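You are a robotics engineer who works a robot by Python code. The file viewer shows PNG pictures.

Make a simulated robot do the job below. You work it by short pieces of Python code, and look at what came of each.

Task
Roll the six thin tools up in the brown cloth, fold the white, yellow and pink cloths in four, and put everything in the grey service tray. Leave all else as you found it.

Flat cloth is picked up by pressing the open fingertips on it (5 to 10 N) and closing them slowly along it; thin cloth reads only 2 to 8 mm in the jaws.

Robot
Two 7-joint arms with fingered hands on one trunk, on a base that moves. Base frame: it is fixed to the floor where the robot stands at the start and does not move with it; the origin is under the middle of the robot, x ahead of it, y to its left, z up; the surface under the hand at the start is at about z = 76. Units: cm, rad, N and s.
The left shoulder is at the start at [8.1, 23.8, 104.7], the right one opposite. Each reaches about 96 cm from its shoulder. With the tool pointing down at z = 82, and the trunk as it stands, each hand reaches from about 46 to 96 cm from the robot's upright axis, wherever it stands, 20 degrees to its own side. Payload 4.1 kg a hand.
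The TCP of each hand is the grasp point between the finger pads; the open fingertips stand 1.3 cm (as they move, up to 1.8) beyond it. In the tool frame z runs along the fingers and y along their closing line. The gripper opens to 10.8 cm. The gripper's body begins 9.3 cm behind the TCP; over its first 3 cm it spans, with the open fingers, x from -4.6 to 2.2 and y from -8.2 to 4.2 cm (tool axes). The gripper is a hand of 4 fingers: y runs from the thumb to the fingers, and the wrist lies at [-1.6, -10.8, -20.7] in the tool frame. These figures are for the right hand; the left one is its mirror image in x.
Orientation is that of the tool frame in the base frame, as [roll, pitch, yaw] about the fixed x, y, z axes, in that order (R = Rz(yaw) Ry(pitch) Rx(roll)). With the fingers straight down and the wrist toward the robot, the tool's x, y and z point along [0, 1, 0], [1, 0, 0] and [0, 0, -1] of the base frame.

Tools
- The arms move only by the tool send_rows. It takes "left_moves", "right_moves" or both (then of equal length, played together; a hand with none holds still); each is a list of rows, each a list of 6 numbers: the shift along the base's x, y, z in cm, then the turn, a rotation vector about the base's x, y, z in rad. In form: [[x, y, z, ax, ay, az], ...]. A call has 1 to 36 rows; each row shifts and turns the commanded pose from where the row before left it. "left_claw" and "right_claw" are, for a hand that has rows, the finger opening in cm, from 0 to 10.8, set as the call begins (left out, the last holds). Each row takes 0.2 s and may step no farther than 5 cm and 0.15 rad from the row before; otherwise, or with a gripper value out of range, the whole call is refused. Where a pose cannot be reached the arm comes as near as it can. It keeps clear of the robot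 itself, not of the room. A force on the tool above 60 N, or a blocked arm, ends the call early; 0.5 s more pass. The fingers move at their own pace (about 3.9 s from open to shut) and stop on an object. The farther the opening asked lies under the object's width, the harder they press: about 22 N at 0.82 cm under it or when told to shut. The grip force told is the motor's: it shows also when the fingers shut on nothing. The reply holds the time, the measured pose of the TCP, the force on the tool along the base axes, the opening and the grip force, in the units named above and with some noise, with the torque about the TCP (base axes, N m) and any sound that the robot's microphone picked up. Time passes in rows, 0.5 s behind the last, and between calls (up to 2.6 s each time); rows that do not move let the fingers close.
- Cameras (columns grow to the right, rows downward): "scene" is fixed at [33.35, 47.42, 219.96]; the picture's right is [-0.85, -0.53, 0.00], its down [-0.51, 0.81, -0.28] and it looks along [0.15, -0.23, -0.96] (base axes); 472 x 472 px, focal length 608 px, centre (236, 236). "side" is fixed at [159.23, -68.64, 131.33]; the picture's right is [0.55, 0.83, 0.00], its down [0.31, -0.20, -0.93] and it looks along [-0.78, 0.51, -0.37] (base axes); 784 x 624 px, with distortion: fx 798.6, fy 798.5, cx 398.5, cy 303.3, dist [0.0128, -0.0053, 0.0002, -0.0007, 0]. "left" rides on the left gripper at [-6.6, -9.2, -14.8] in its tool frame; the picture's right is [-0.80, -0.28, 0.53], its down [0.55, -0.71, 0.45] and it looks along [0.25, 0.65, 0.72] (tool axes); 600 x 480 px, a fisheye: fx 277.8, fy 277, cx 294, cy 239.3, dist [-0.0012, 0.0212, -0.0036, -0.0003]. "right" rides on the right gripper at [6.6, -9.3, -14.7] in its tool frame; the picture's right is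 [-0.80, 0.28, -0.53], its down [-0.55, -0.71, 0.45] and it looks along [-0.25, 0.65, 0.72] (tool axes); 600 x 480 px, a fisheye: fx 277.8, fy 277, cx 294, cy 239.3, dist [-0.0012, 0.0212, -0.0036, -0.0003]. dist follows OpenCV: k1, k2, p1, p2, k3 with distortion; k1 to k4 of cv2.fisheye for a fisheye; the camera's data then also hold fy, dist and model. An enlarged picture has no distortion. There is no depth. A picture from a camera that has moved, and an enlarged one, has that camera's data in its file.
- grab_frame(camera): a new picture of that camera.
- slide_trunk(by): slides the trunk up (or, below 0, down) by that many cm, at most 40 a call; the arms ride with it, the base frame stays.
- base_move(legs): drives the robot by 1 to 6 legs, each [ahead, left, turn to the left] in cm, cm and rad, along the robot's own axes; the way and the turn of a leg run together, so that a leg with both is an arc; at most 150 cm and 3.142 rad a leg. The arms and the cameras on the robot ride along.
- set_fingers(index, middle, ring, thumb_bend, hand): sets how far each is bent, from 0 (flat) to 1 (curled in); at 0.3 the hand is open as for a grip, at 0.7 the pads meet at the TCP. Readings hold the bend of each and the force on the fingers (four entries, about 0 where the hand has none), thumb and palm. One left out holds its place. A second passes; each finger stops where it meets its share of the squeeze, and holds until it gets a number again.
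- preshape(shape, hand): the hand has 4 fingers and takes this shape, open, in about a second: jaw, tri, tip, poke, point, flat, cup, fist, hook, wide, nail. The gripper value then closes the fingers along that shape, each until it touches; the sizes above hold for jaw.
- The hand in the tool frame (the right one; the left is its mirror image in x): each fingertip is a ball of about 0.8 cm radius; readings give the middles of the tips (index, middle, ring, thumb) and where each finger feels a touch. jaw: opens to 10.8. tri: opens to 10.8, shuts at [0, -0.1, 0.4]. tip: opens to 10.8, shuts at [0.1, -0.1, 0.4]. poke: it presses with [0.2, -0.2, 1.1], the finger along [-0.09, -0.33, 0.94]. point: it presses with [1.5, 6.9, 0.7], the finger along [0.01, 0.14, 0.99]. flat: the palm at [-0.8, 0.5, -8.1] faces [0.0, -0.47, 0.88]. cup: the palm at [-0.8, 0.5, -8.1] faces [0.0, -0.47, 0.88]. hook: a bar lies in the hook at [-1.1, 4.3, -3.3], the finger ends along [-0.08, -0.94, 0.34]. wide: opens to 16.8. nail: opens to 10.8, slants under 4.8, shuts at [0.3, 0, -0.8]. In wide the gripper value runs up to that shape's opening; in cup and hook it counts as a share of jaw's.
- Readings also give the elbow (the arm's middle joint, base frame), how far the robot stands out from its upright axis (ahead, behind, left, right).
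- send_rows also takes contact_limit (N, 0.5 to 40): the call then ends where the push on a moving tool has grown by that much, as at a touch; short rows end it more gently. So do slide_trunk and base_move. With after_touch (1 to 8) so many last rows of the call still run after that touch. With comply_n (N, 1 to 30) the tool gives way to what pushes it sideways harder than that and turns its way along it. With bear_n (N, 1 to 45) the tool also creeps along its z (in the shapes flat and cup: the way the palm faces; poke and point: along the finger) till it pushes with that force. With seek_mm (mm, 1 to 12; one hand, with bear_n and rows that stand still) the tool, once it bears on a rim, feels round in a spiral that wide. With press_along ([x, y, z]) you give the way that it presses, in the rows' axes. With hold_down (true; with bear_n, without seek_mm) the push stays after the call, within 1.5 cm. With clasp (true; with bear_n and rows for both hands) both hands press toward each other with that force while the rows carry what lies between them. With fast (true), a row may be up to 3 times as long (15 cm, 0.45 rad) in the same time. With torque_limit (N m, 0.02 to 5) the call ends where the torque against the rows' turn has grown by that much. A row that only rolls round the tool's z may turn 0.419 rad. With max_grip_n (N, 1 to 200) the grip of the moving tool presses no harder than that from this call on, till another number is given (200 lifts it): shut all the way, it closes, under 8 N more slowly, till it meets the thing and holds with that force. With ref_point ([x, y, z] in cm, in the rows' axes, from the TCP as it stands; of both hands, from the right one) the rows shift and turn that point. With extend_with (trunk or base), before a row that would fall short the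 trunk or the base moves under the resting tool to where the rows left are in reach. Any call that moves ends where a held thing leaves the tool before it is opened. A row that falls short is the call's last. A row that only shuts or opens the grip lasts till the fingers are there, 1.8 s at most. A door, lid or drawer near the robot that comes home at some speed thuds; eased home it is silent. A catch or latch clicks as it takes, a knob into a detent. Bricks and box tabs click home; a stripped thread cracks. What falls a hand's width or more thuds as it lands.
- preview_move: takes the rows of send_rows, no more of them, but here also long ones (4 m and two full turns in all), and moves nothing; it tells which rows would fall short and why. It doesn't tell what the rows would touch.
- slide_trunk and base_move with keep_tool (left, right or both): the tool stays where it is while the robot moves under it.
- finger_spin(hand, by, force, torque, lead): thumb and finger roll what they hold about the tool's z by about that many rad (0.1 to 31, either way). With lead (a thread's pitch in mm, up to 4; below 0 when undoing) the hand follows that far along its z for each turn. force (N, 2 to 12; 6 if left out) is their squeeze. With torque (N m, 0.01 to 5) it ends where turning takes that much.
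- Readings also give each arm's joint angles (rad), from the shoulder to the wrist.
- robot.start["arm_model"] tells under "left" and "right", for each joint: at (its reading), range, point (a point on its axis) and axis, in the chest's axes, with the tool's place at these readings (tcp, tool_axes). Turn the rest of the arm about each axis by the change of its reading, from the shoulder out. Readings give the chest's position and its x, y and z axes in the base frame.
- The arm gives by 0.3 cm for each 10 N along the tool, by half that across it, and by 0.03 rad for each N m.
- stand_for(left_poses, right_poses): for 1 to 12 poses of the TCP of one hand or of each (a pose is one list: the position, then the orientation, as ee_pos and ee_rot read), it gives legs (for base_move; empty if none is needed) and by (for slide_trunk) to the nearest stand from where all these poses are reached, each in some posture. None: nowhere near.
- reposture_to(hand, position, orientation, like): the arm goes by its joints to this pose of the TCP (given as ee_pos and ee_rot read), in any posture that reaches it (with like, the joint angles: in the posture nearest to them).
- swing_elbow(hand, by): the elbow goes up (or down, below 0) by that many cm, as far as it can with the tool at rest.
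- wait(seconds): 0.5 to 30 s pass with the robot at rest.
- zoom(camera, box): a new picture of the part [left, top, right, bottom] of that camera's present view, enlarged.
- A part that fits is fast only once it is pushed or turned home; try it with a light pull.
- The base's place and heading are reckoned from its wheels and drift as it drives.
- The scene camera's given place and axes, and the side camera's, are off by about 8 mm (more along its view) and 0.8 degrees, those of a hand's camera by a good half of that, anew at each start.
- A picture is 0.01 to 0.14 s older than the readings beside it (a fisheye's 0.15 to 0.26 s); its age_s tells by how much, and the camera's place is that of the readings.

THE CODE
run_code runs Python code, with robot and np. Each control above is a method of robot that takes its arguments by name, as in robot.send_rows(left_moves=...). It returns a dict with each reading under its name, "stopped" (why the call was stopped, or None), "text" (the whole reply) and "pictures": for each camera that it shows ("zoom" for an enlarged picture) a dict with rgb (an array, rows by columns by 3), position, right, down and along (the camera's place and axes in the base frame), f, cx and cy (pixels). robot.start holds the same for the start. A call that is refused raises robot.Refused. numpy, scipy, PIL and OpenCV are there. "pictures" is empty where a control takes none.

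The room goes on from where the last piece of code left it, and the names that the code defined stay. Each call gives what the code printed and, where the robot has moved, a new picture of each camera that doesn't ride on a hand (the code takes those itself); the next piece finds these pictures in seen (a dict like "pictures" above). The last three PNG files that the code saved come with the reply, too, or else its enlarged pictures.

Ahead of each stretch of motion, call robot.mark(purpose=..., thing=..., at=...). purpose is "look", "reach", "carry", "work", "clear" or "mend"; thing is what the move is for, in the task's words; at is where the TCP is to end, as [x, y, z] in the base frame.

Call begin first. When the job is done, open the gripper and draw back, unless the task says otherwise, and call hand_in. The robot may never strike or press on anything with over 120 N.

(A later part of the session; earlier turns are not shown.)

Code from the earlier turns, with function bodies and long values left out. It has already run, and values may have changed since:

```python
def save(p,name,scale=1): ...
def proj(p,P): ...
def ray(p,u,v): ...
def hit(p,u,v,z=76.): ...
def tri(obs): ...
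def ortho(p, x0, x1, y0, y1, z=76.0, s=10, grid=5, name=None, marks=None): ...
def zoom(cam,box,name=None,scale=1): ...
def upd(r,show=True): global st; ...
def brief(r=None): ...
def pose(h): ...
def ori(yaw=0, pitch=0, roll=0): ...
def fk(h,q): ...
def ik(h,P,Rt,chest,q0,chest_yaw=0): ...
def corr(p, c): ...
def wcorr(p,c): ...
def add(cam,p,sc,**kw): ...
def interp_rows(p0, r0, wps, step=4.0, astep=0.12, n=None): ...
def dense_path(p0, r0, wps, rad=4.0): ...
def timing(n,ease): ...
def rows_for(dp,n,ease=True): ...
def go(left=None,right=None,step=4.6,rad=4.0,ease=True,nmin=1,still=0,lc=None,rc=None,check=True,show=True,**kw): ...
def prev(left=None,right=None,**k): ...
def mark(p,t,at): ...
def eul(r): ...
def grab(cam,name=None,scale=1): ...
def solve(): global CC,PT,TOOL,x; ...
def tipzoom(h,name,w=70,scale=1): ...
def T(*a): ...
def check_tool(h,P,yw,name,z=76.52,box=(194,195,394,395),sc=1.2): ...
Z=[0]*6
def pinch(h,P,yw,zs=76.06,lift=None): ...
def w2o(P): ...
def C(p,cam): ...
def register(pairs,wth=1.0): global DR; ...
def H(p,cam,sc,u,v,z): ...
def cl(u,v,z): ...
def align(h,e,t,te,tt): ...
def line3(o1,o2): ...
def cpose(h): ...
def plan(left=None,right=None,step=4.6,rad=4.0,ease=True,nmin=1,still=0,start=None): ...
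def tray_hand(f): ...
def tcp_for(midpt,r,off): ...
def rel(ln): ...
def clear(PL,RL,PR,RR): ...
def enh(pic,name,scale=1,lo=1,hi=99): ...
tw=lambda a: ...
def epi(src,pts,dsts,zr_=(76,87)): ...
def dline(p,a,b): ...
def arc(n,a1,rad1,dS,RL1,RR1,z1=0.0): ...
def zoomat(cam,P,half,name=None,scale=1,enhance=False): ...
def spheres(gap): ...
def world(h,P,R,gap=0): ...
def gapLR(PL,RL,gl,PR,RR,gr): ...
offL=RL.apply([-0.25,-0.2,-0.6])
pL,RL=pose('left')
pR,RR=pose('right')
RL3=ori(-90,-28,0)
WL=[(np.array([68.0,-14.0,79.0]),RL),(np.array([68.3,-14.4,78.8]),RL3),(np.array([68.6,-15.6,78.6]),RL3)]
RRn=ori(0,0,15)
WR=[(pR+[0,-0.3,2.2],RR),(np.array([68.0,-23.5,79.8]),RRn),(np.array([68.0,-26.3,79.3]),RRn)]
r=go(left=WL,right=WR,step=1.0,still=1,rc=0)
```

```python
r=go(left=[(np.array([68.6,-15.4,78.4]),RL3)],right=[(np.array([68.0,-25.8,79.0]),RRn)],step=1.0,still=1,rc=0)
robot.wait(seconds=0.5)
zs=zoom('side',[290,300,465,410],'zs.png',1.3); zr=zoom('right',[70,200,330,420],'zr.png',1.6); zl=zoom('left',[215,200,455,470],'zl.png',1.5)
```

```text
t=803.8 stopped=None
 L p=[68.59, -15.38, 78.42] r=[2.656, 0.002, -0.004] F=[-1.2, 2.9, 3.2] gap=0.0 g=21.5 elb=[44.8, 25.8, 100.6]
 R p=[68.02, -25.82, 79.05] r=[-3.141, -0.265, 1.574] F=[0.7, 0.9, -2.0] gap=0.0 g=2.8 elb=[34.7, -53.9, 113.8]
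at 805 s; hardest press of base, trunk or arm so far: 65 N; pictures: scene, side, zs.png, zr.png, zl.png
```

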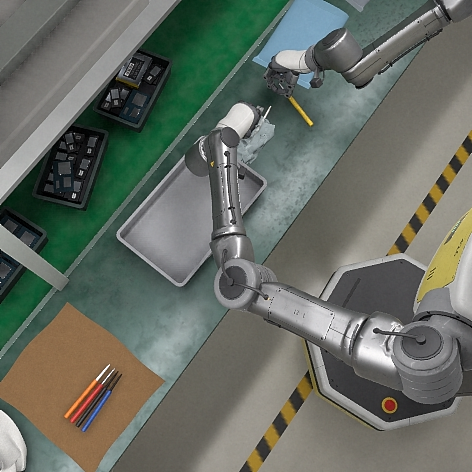

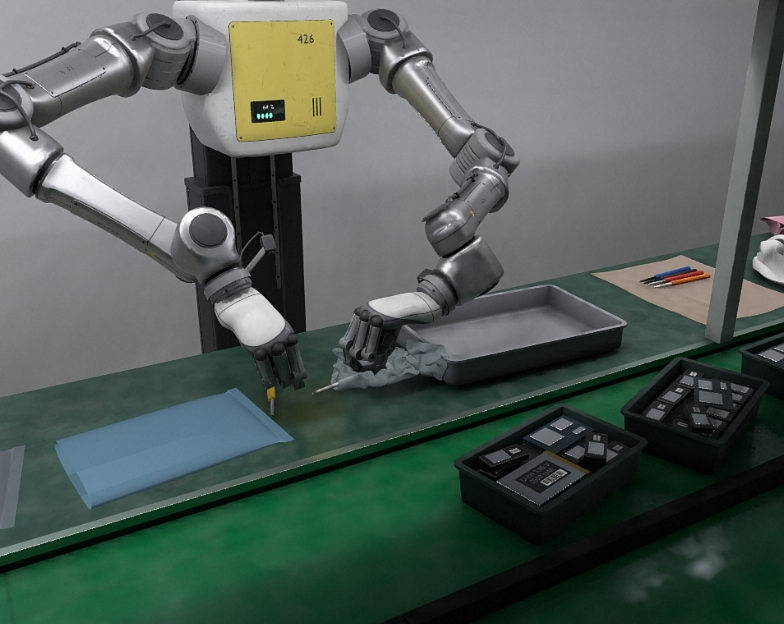

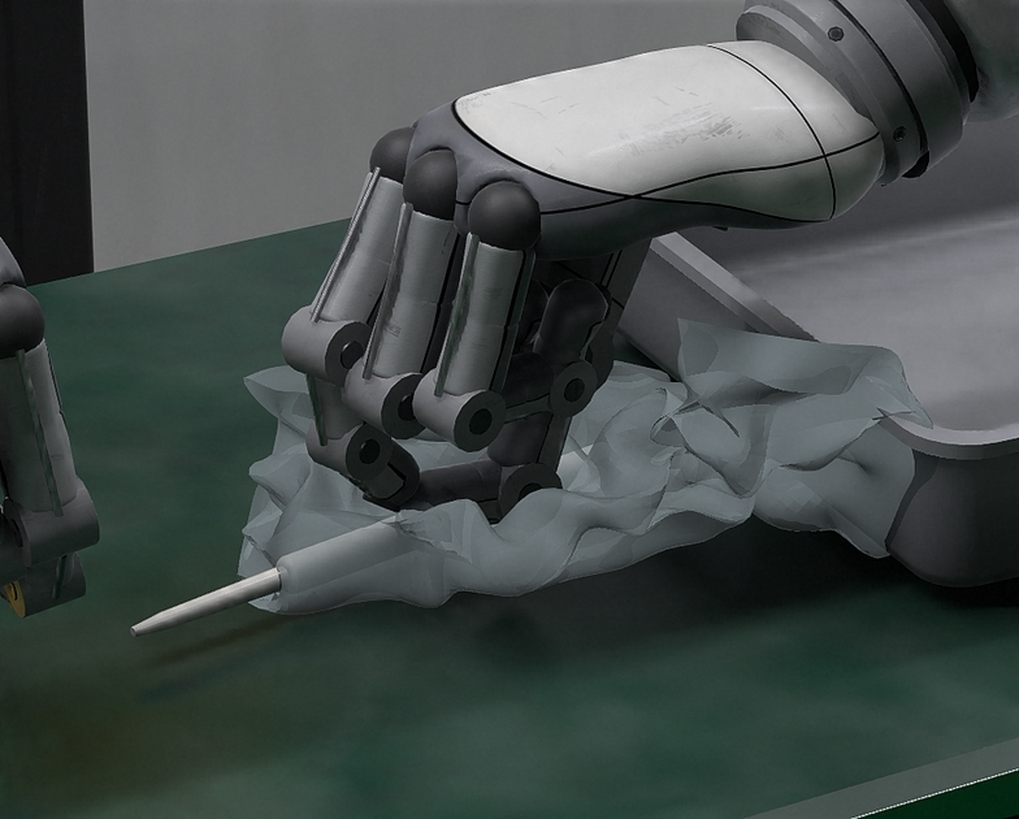

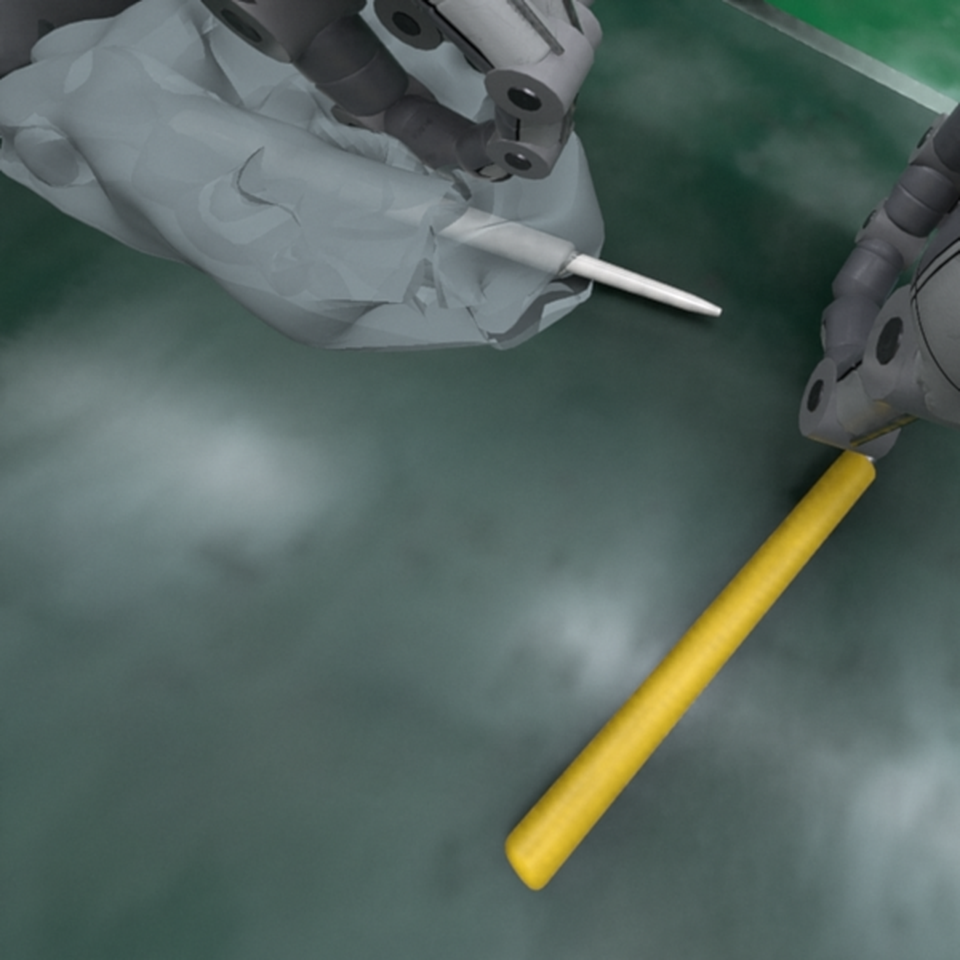

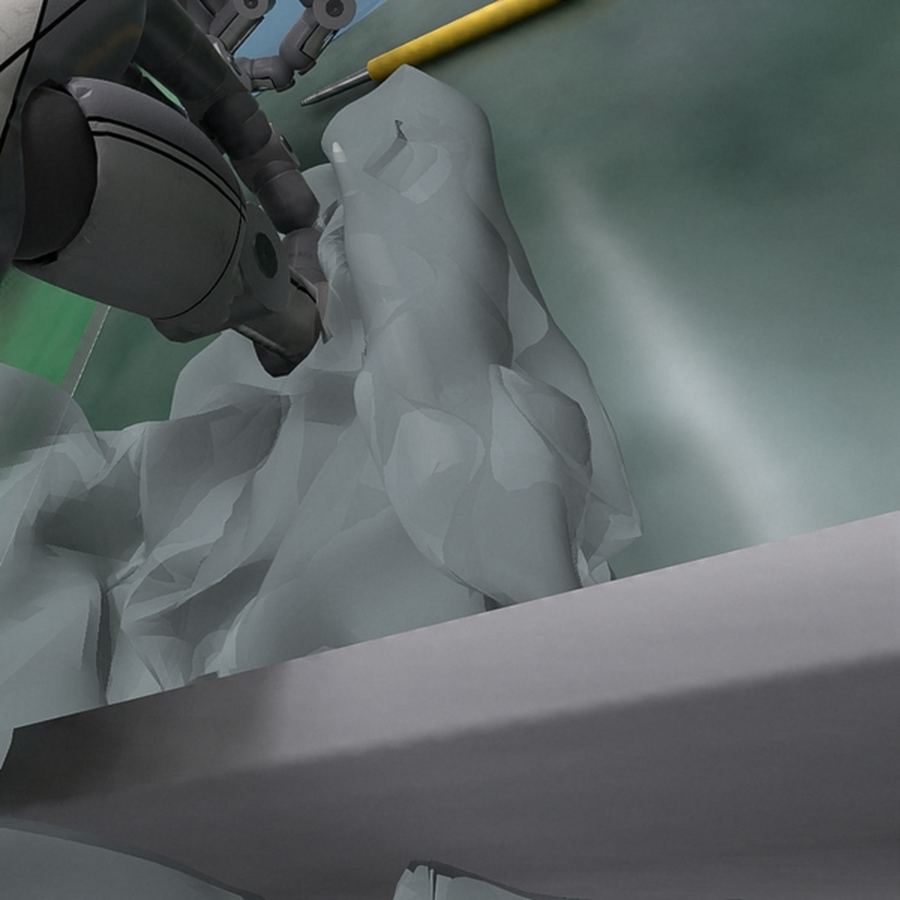

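```python
S,res=T(('side',zs,1.3,280,579),('right',zr,1.6,570,260)); print(S,res)
Tp,res=T(('side',zs,1.3,134,631),('right',zr,1.6,720,313)); print(Tp,res)
dd=(S-Tp)/np.linalg.norm(S-Tp); print(np.linalg.norm(S-Tp),dd,np.degrees(np.arctan2(dd[1],dd[0])),Tp+15*dd)
sc=grab('scene'); ortho(C(sc,'scene'),50,90,-35,35,z=80.6,s=12,grid=5,name='o.png')
print('yellow',H(zr,'right',1.6,525,865,76.5),H(zr,'right',1.6,862,462,76.5))
```

```text
[ 67.4  -17.87  76.97] [0.02 0.02]
[ 67.87 -22.28  76.93] [0.07 0.07]
4.435155014201872 [-0.10597149  0.99432827  0.00901885] 96.08338967289181 [66.2804276  -7.36507599 77.06528276]
yellow [ 56.12732074 -23.81916331  76.5       ] [ 65.67570982 -27.78688195  76.5       ]
at 808 s; hardest press of base, trunk or arm so far: 65 N; pictures: o.png
```

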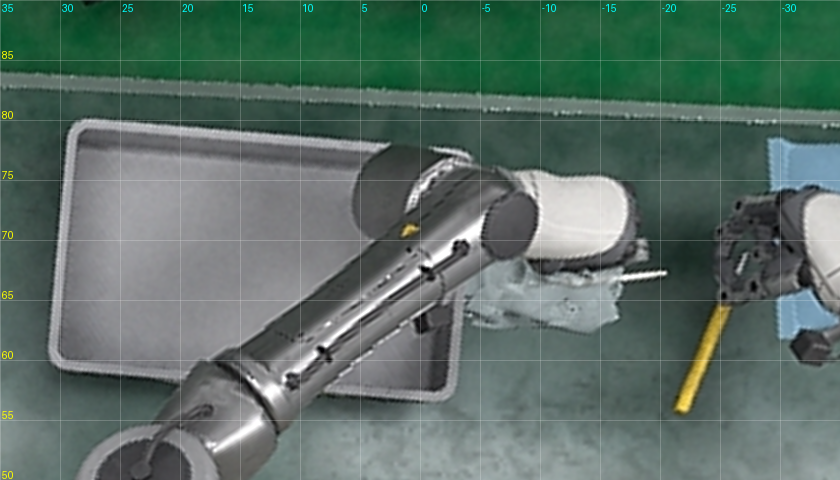

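```python
r=upd(robot.wait(seconds=0.5),False); ft=np.array(r['right_fingertips']); print(ft)
gro=(ft[0]+ft[3])/2+[0.5,0,0]
RRn=ori(4,0,15); P0=Tp-0.7*dd-RRn.apply(gro); P1=Tp+2.2*dd-RRn.apply(gro); print(P0,P1)
pL,RL=pose('left'); print(gapLR(pL,RL,0,Tp+4.3*dd-RRn.apply(gro),RRn,0))
mark('mend','silver tool',P1)
r=go(right=[(P0+[0,-0.3,0.8],RRn),(P0,RRn)],step=0.8,rc=0,max_grip_n=25)
r=go(right=[(P1,RRn)],step=0.35,still=1,contact_limit=9,ease=False)
print(r.get('right_finger forces'), r.get('right_touch'))
robot.wait(seconds=0.5)
zs=zoom('side',[290,300,465,410],'zs.png',1.3); zr=zoom('right',[100,180,340,400],'zr.png',1.6)
```

```text
[[ 0.41  0.69 -0.68]
 [-0.94 -0.35 -5.81]
 [-2.68 -0.58 -6.55]
 [ 0.3  -0.65 -0.95]]
[ 67.96712405 -23.59085604  75.91516697] [ 67.65980672 -20.70730407  75.94132164]
(0.5, 10, 3)
t=812.8 stopped=None
 L p=[68.59, -15.38, 78.42] r=[2.656, 0.0, -0.003] F=[-0.4, 2.0, 3.3] gap=0.0 g=21.3 elb=[44.8, 25.8, 100.6]
 R p=[67.94, -23.6, 75.94] r=[3.138, -0.255, 1.638] F=[0.8, -2.1, 1.4] gap=0.0 g=3.5 elb=[35.9, -52.4, 111.5]
t=815.3 stopped=None
 L p=[68.59, -15.39, 78.44] r=[2.656, 0.002, -0.004] F=[-0.3, 2.1, 4.2] gap=0.0 g=22.7 elb=[44.8, 25.8, 100.6]
 R p=[67.7, -20.77, 75.95] r=[-3.14, -0.263, 1.644] F=[1.6, -2.8, 2.1] gap=0.0 g=21.6 elb=[36.9, -51.4, 110.7]
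[0.0, 0.0, 0.0, 0.1, 0.0, 0.0] None
at 816 s; hardest press of base, trunk or arm so far: 65 N; pictures: scene, side, zs.png, zr.png
```

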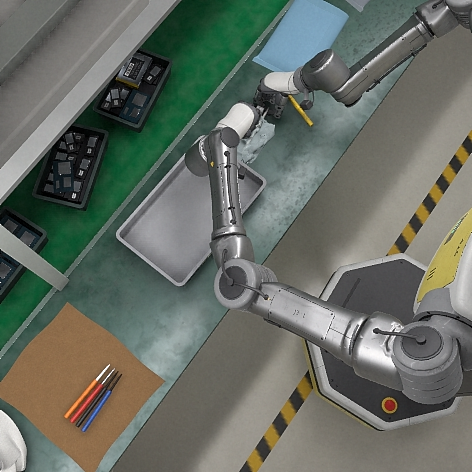

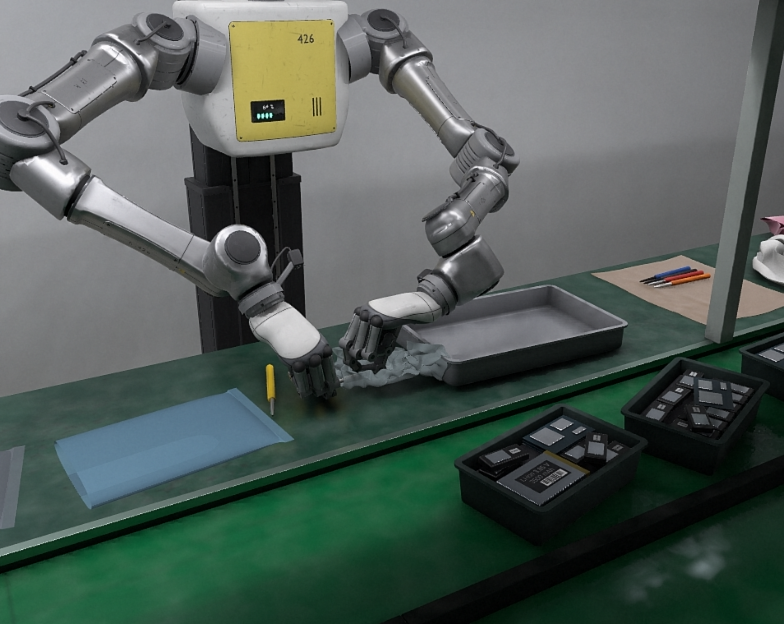

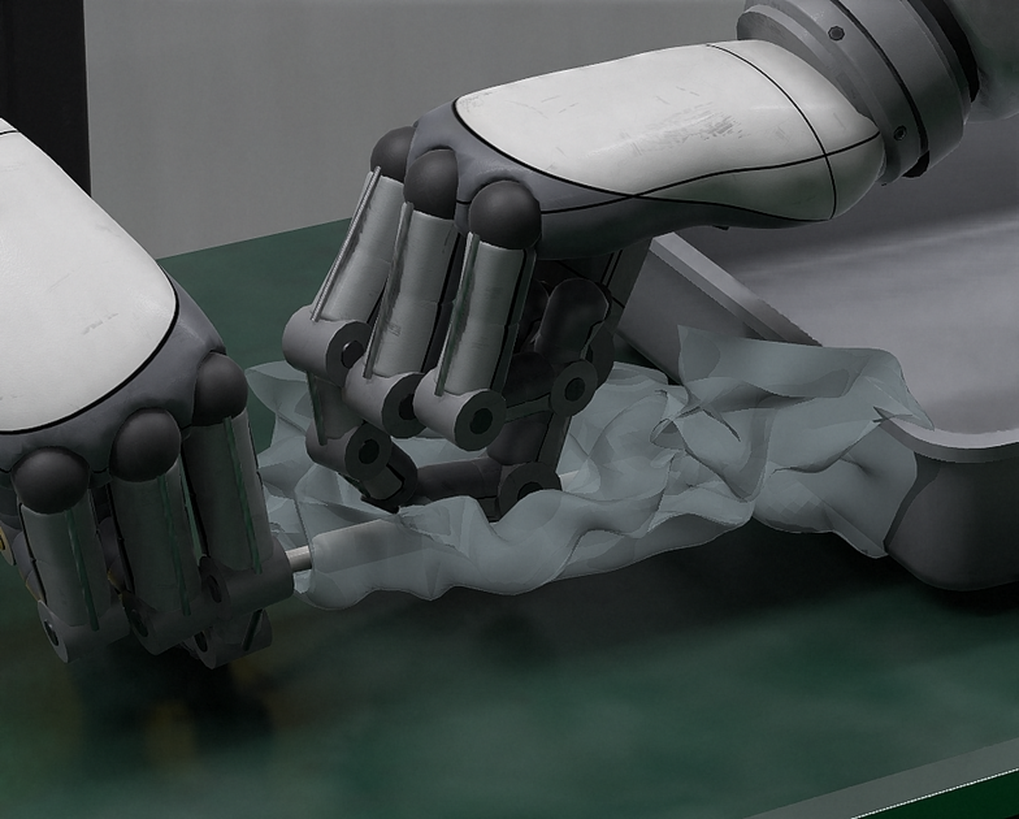

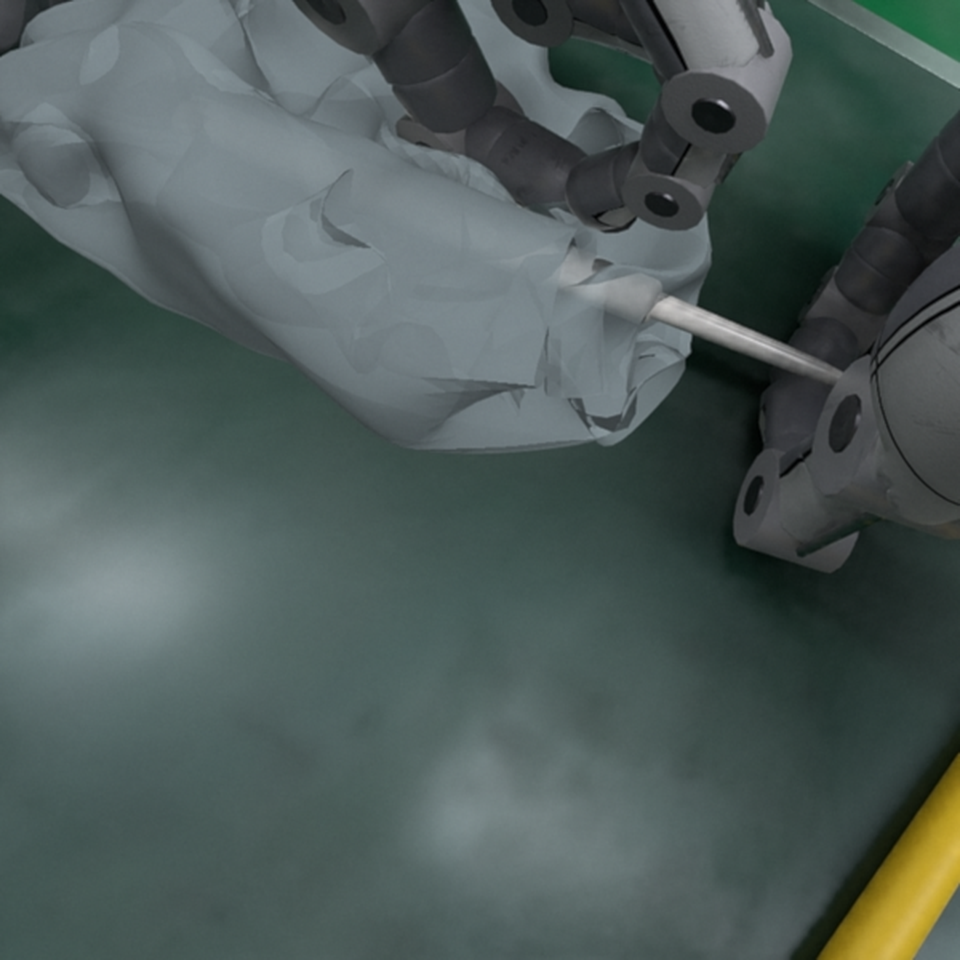

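```python
pRc,RRc=cpose('right')
mark('mend','silver tool',pRc)
r=go(right=[(np.array([67.7,-20.6,76.3]),ori(4,0,18))],step=0.3,rc=1.7,nmin=3,still=2)
robot.wait(seconds=0.5)
zs=zoom('side',[305,340,385,405],'zs.png',1.2); zr=zoom('right',[190,220,350,380],'zr.png',1.4)
```

```text
t=817.9 stopped=None
 L p=[68.6, -15.39, 78.41] r=[2.656, 0.002, -0.004] F=[-0.4, 2.1, 3.3] gap=0.0 g=22.1 elb=[44.8, 25.8, 100.6]
 R p=[67.68, -20.54, 76.2] r=[3.142, -0.312, 1.641] F=[1.2, -0.8, -0.7] gap=1.69 g=0.1 elb=[36.4, -51.7, 110.4]
at 819 s; hardest press of base, trunk or arm so far: 65 N; pictures: scene, side, zs.png, zr.png
```

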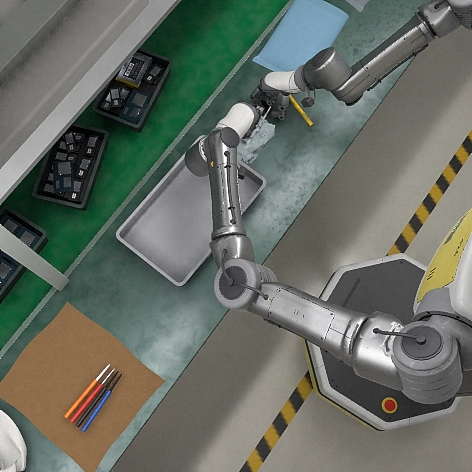

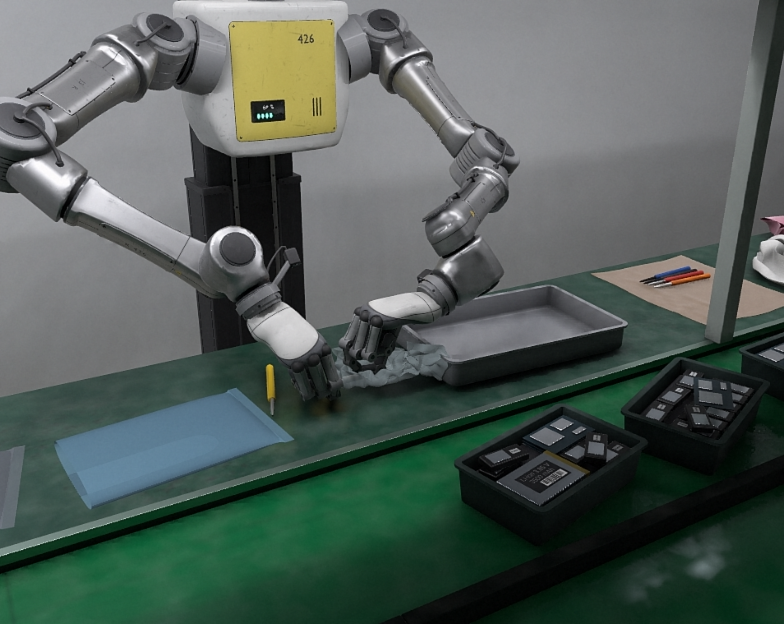

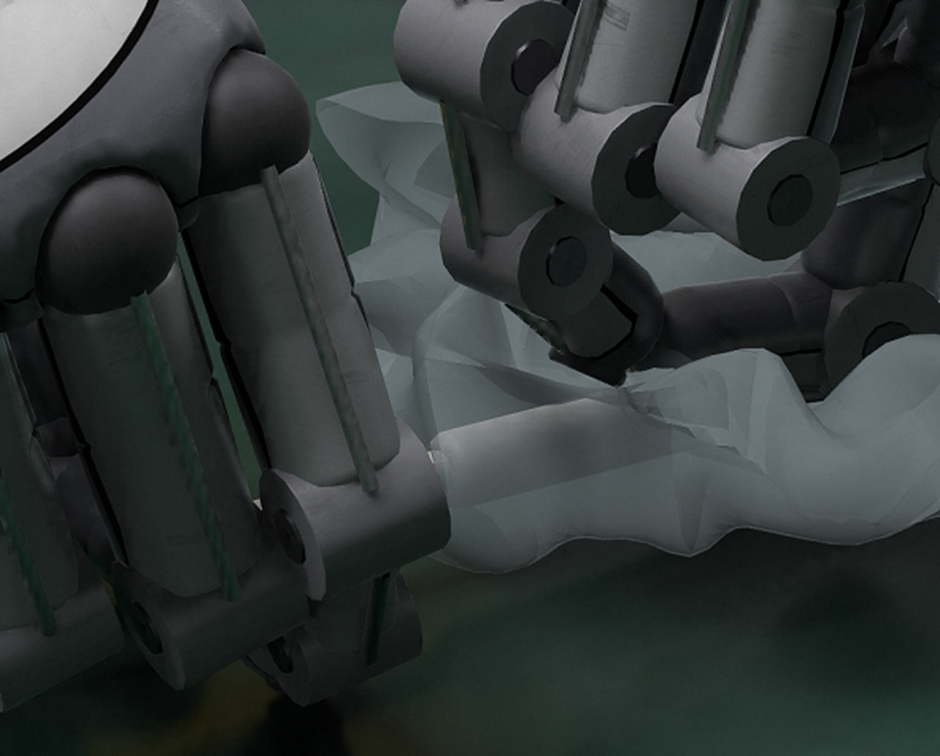

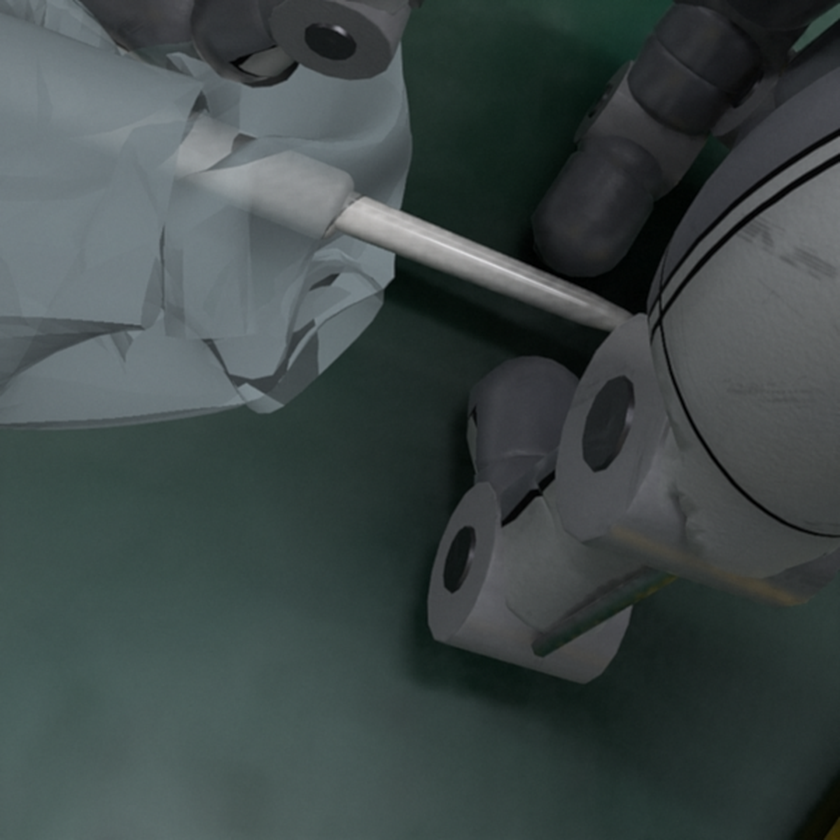

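```python
S,res=T(('side',zs,1.2,442,474),('right',zr,1.4,343,215)); print(S,res)
ln=line3(('side',zs,1.2,(442,474),(258,520)),('right',zr,1.4,(343,215),(630,320))); print(ln)
ln2=line3(('side',zs,1.2,(452,470),(590,437)),('right',zr,1.4,(343,215),(630,320))); print(ln2)
p0,dv=ln; dd=dv if dv[1]>0 else -dv
pR,RR=pose('right'); Sx=p0+np.dot(S-p0,dd)*dd
for s_ in [2.5,3,3.5,4.5]: print(s_,(Sx-s_*dd).round(2),RR.inv().apply(Sx-s_*dd-pR).round(2))
```

```text
[ 67.42 -17.25  77.31] [0.08 0.08]
plane angle 87.0
(array([ 67.18979889, -14.89497995,  77.12520859]), array([ 0.08002216, -0.99408781,  0.0733885 ]))
plane angle 87.0
(array([ 67.19013922, -14.899568  ,  77.1255932 ]), array([-0.07535017,  0.99388295, -0.08074054]))
2.5 [ 67.58 -19.74  77.48] [ 1.16 -0.04 -0.97]
3 [ 67.62 -20.24  77.52] [ 0.7  -0.04 -1.16]
3.5 [ 67.66 -20.73  77.56] [ 0.23 -0.03 -1.35]
4.5 [ 67.74 -21.73  77.63] [-0.69 -0.02 -1.73]
at 819 s; hardest press of base, trunk or arm so far: 65 N; pictures: none, as the robot has not moved
```

```python
RRn=ori(2,0,20); Pp=Sx-3.1*dd; PRn=Pp-RRn.apply([0.3,0.0,-0.62]); print(PRn)
mark('mend','silver tool',PRn)
r=go(right=[(PRn,RRn)],step=0.4,nmin=2)
r=upd(robot.send_rows(right_moves=[Z]*8,right_claw=0,max_grip_n=25),True)
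print(r.get('right_finger forces'), r.get('right_touch'))
zr=zoom('right',[190,220,350,380],'zr.png',1.4)
```

```text
[ 67.63020446 -20.40551432  76.84165423]
t=819.9 stopped=None
 L p=[68.6, -15.39, 78.41] r=[2.656, 0.002, -0.004] F=[-0.3, 2.1, 3.3] gap=0.0 g=22.1 elb=[44.8, 25.8, 100.6]
 R p=[67.64, -20.43, 76.89] r=[-3.138, -0.347, 1.601] F=[0.9, 0.1, -1.7] gap=1.69 g=0.2 elb=[35.9, -52.1, 110.2]
t=822.8 stopped=None
 L p=[68.6, -15.39, 78.4] r=[2.656, 0.002, -0.004] F=[-0.4, 2.2, 3.3] gap=0.0 g=22.3 elb=[44.8, 25.8, 100.6]
 R p=[67.65, -20.42, 76.87] r=[-3.14, -0.347, 1.602] F=[0.9, 0.1, -1.7] gap=0.0 g=10.0 elb=[35.9, -52.1, 110.2]
[9.6, 0.0, 0.1, 0.0, 10.0, 0.0] [[0.2, 0.16, -0.26], None, None, [0.29, -0.11, -0.21]]
at 823 s; hardest press of base, trunk or arm so far: 65 N; pictures: scene, side, zr.png
```

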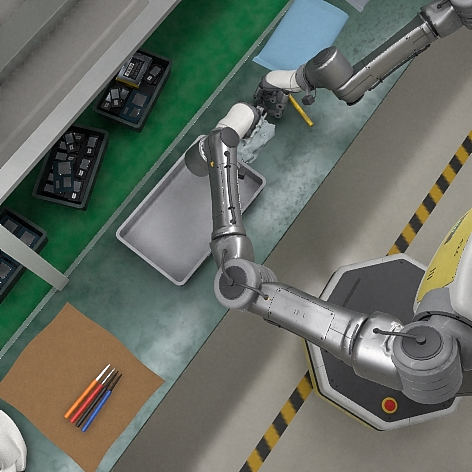

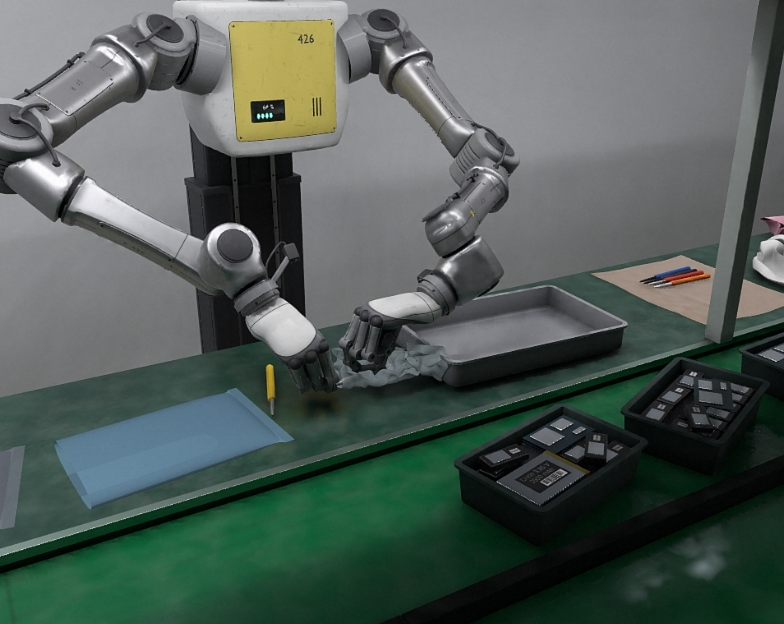

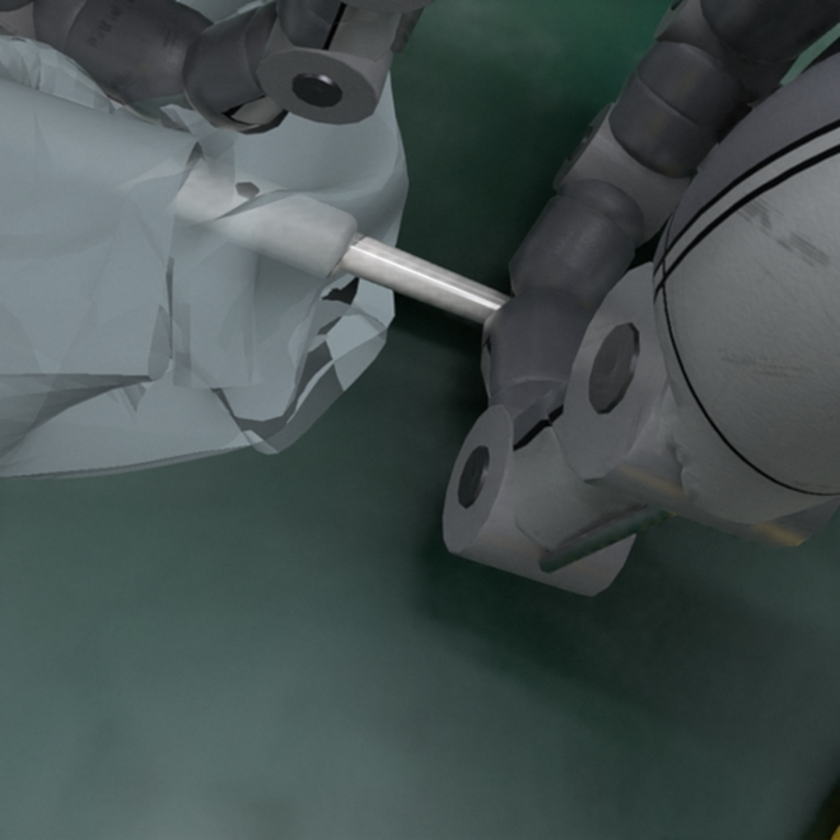

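```python
pRc,RRc=cpose('right'); pL,RL=cpose('left')
dp=np.array([-0.08,0.997,0.0])
for dl in [(0,0.3,1.2),(0.3,0.6,1.3),(-0.5,0.5,1.5)]:
    print(dl,[gapLR(pL+dl,RL,0,pRc+s_*dp,RRc,0) for s_ in (1.5,2.3,3.0)])
mark('mend','silver tool',pRc+2.3*dp)
r=go(left=[(pL+[0,0.2,1.1],None),(pL+[0,0.4,1.3],None)],right=[(pRc+0.6*dp,None),(pRc+2.3*dp,None)],step=0.3,still=1,contact_limit=10,ease=False)
print(r.get('right_finger forces'), r.get('right_touch'))
r=upd(robot.wait(seconds=0.5),True)
zs=zoom('side',[310,300,485,410],'zs.png',1.3); zr=zoom('right',[100,160,350,390],'zr.png',1.6); zl=zoom('left',[235,220,475,470],'zl.png',1.5)
```

```text
(0, 0.3, 1.2) [(1.8, 10, 3), (1.0, 10, 3), (0.4, 10, 3)]
(0.3, 0.6, 1.3) [(2.1, 9, 3), (1.4, 9, 3), (0.7, 9, 3)]
(-0.5, 0.5, 1.5) [(2.0, 10, 3), (1.2, 10, 3), (0.5, 10, 3)]
t=825.2 stopped=None
 L p=[68.62, -14.91, 79.62] r=[2.656, 0.002, -0.003] F=[-0.8, 5.0, -0.2] gap=0.0 g=21.8 elb=[45.0, 26.8, 101.1]
 R p=[67.49, -18.23, 76.85] r=[-3.138, -0.347, 1.599] F=[2.1, -5.8, -1.3] gap=0.0 g=22.1 elb=[36.6, -51.1, 109.3]
[21.3, 0.0, 0.1, 0.0, 20.2, 0.0] [[0.19, 0.32, -0.32], None, None, [0.02, -0.05, -0.26]]
t=825.8 stopped=None
 L p=[68.62, -14.91, 79.62] r=[2.656, 0.002, -0.003] F=[-0.9, 5.0, -0.3] gap=0.0 g=22.1 elb=[45.0, 26.8, 101.1]
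 R p=[67.48, -18.22, 76.85] r=[-3.138, -0.347, 1.599] F=[2.1, -5.6, -1.4] gap=0.0 g=21.8 elb=[36.6, -51.1, 109.3]
at 827 s; hardest press of base, trunk or arm so far: 65 N; pictures: scene, side, zs.png, zr.png, zl.png
```

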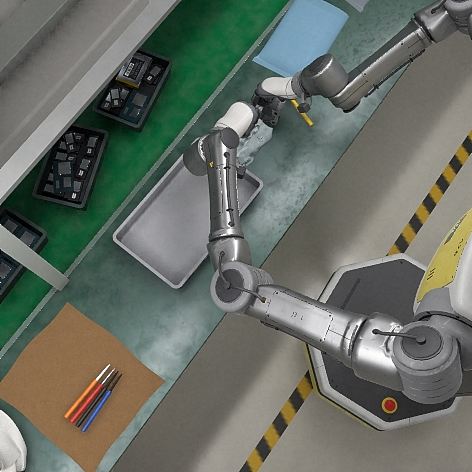

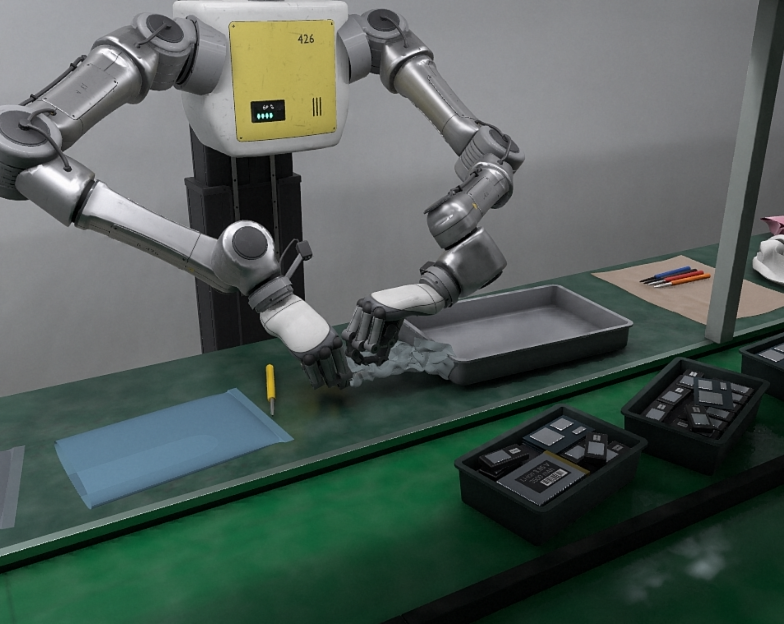

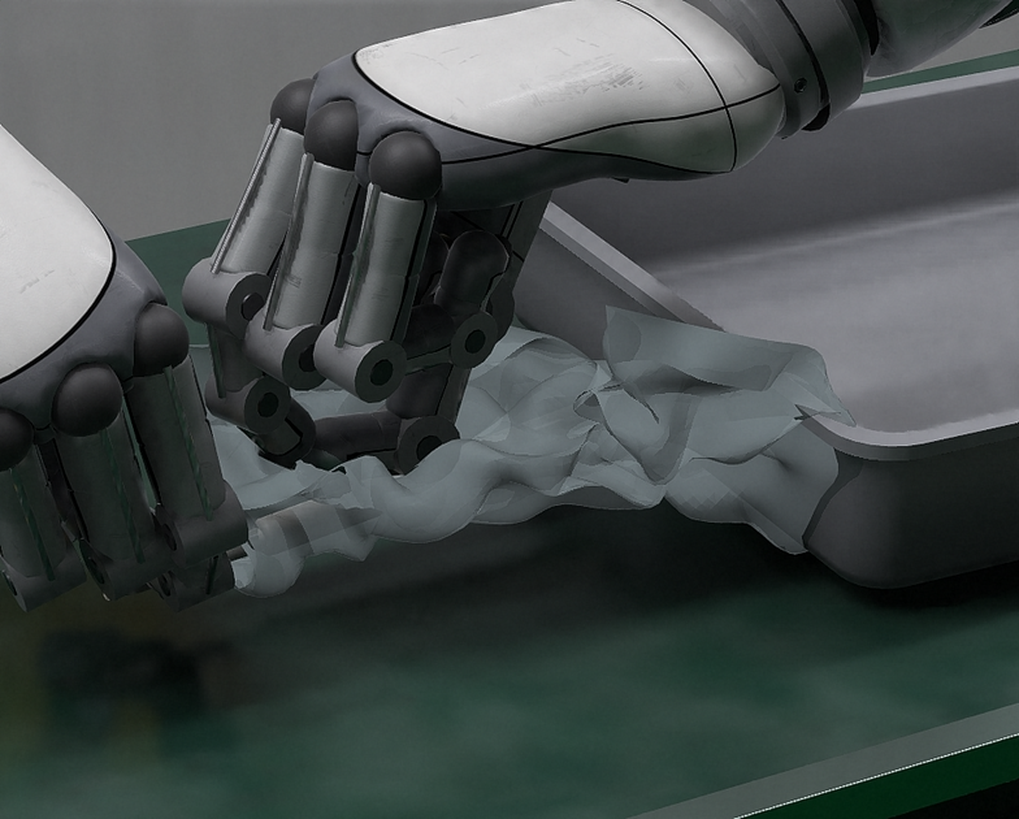

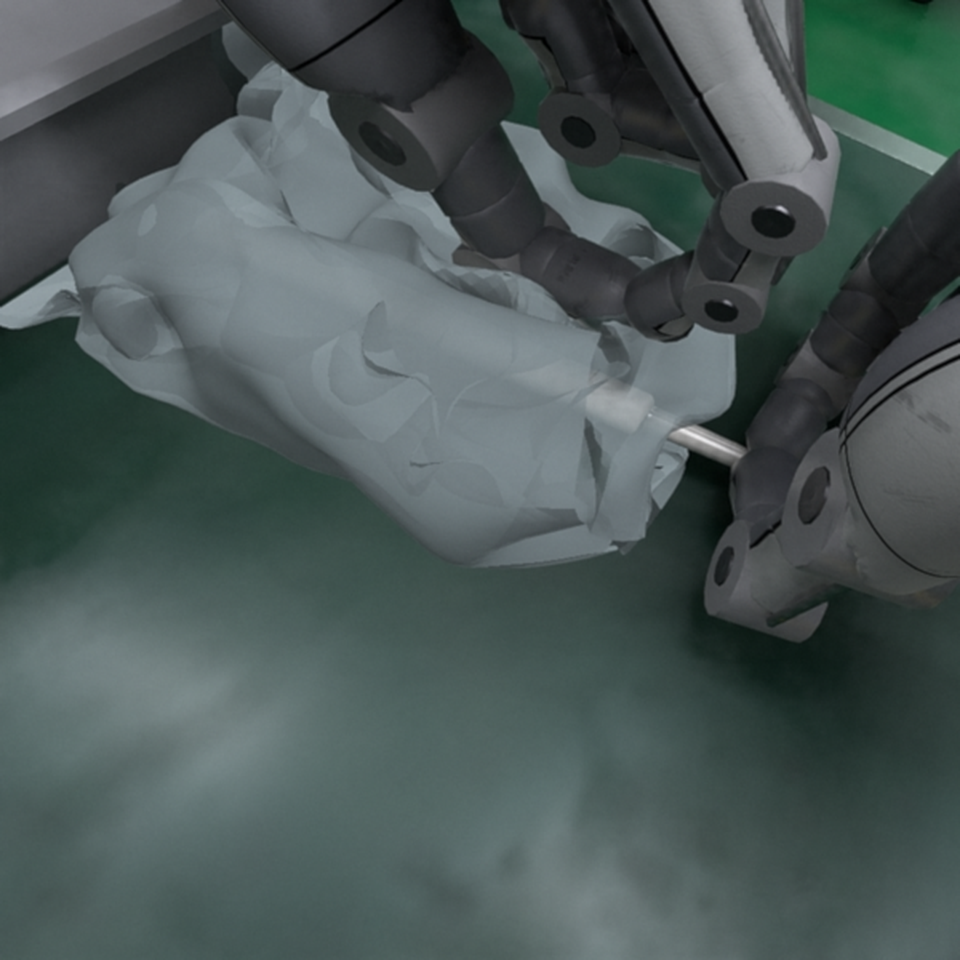

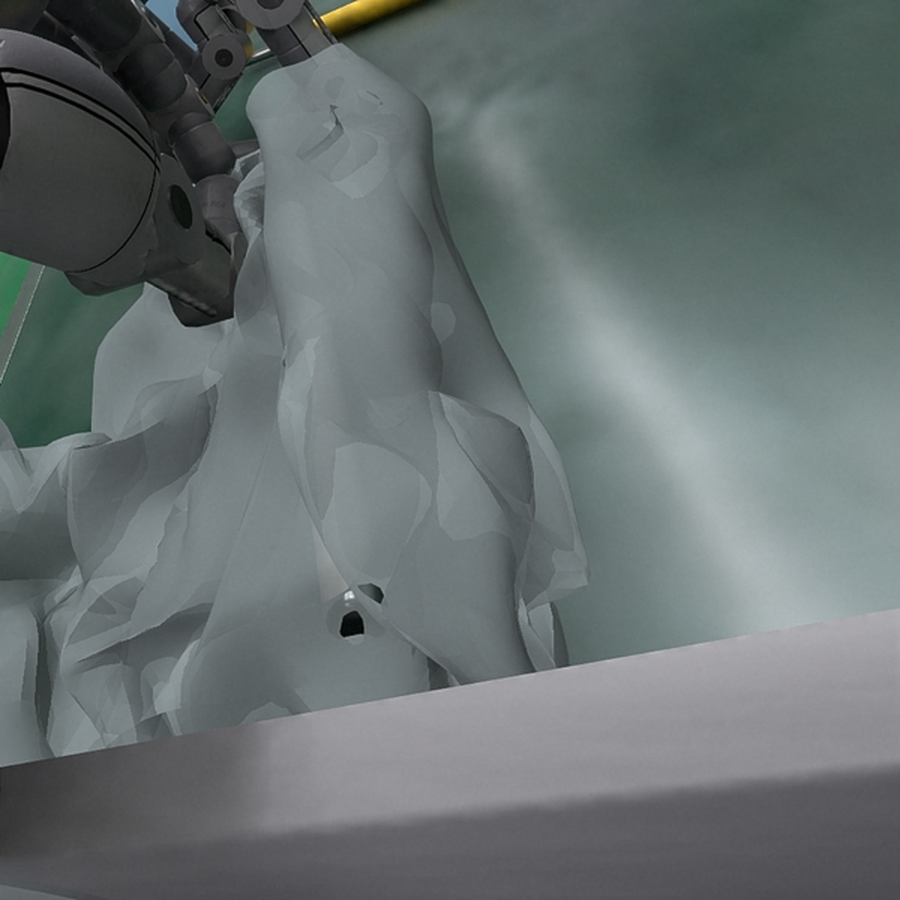

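```python
pR,RR=pose('right'); Pp=pR+RR.apply([0.1,0.13,-0.3])
for z in np.arange(76.5,81,0.5):
    P=H(zl,'left',1.5,352,617,z); print(P.round(2),round(np.linalg.norm(P-Pp),2))
print('shoulder',[ (H(zr,'right',1.6,647,410,z).round(2), round(np.linalg.norm(H(zr,'right',1.6,647,410,z)-Pp),2)) for z in (77,77.3,77.6,77.9)])
print('wall base',H(zr,'right',1.6,0,312,76.06),H(zr,'right',1.6,60,278,76.06), 'rim',H(zl,'left',1.5,450,680,80.6))
```

```text
[68.02 -5.56 76.5 ] 12.69
[67.77 -5.32 77.  ] 12.9
[67.52 -5.08 77.5 ] 13.15
[67.28 -4.84 78.  ] 13.41
[67.03 -4.6  78.5 ] 13.7
[66.78 -4.36 79.  ] 14.01
[66.53 -4.12 79.5 ] 14.33
[66.28 -3.88 80.  ] 14.68
[66.04 -3.65 80.5 ] 15.04
shoulder [(array([ 67.85, -15.09,  77.  ]), np.float64(3.15)), (array([ 67.66, -15.13,  77.3 ]), np.float64(3.09)), (array([ 67.48, -15.18,  77.6 ]), np.float64(3.08)), (array([ 67.3 , -15.22,  77.9 ]), np.float64(3.1))]
wall base [64.29428046 -1.57944629 76.06      ] [65.53812536 -1.80192823 76.06      ] rim [65.02709923 -2.83732331 80.6       ]
at 827 s; hardest press of base, trunk or arm so far: 65 N; pictures: none, as the robot has not moved
```

```python
pRc,RRc=cpose('right'); pL,RL=cpose('left'); Gp=pL+RL.apply([-0.25,-0.2,-0.6])
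for yw in [-90,-75,-60,-45]:
  for pt in [-28,-20]:
    RLn=ori(yw,pt,0)
    print(yw,pt,[gapLR(Gp+[-0.5,0,0]-RLn.apply([-0.25,-0.2,-0.6]),RLn,0,pRc+[0,s_,0.2],ori(2,0,11),0) for s_ in (0,0.7,1.4,2.0)])
```

```text
-90 -28 [(0.2, 10, 3), (-0.5, 10, 3), (-1.2, 10, 3), (-1.7, 10, 3)]
-90 -20 [(-0.2, 10, 3), (-0.9, 10, 3), (-1.6, 10, 3), (-1.8, 10, 3)]
-75 -28 [(0.9, 9, 3), (0.3, 9, 3), (-0.2, 9, 3), (-0.7, 10, 3)]
-75 -20 [(0.4, 9, 3), (-0.1, 9, 3), (-0.6, 9, 3), (-1.0, 10, 3)]
-60 -28 [(1.2, 9, 3), (0.6, 9, 3), (-0.0, 9, 3), (-0.5, 9, 3)]
-60 -20 [(0.8, 9, 3), (0.1, 9, 3), (-0.5, 9, 3), (-0.9, 9, 3)]
-45 -28 [(1.3, 1, 2), (0.8, 2, 4), (0.4, 9, 3), (-0.1, 9, 3)]
-45 -20 [(0.7, 2, 3), (0.2, 2, 3), (-0.1, 2, 3), (-0.6, 9, 3)]
at 827 s; hardest press of base, trunk or arm so far: 65 N; pictures: none, as the robot has not moved
```

```python
RLn=ori(-60,-28,0); PLn=Gp+[-0.4,0,0]-RLn.apply([-0.25,-0.2,-0.6]); RRn=ori(2,0,10)
mark('mend','silver tool',pRc+[0,0.7,0.2])
r=go(left=[(pL,RL),(PLn,RLn)],right=[(pRc+[0,-1.6,0],RRc),(pRc+[0,-1.7,0.3],RRn)],step=0.5,rad=4)
print(r.get('right_finger forces'), r.get('right_touch'))
r=go(right=[(pRc+[0,0.6,0.3],RRn)],step=0.3,still=1,contact_limit=9,ease=False)
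print(r.get('right_finger forces'), r.get('right_touch'))
r=upd(robot.wait(seconds=0.5),True)
zs=zoom('side',[310,300,485,410],'zs.png',1.3); zr=zoom('right',[100,160,350,390],'zr.png',1.6); zl=zoom('left',[175,220,435,480],'zl.png',1.5)
```

```text
t=830.5 stopped=None
 L p=[68.42, -14.81, 79.62] r=[2.651, -0.002, 0.523] F=[1.0, 2.1, 0.7] gap=0.0 g=22.5 elb=[38.3, 29.3, 92.8]
 R p=[67.52, -19.81, 77.22] r=[3.141, -0.178, 1.606] F=[1.5, -1.6, -0.2] gap=0.0 g=10.1 elb=[38.1, -50.5, 111.3]
[10.4, 0.0, 0.0, 0.0, 9.6, 0.1] [[0.1, 0.17, -0.37], None, None, [0.19, -0.1, -0.3]]
t=832.9 stopped=None
 L p=[68.41, -14.67, 79.61] r=[2.655, -0.003, 0.523] F=[-0.3, 6.0, 0.5] gap=0.0 g=22.1 elb=[38.3, 29.4, 92.8]
 R p=[67.47, -17.84, 77.16] r=[3.141, -0.176, 1.606] F=[2.0, -7.0, 0.0] gap=0.0 g=22.2 elb=[39.0, -49.4, 110.6]
[25.8, 0.0, 0.0, 0.1, 22.4, 0.0] [[0.08, 0.28, -0.43], None, None, [0.56, -0.13, -0.3]]
t=833.4 stopped=None
 L p=[68.42, -14.66, 79.61] r=[2.655, -0.003, 0.523] F=[-0.3, 6.1, 0.2] gap=0.0 g=21.6 elb=[38.3, 29.4, 92.8]
 R p=[67.47, -17.83, 77.16] r=[3.141, -0.176, 1.606] F=[1.9, -6.7, 0.0] gap=0.0 g=21.9 elb=[39.0, -49.4, 110.6]
at 834 s; hardest press of base, trunk or arm so far: 65 N; pictures: scene, side, zs.png, zr.png, zl.png
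```

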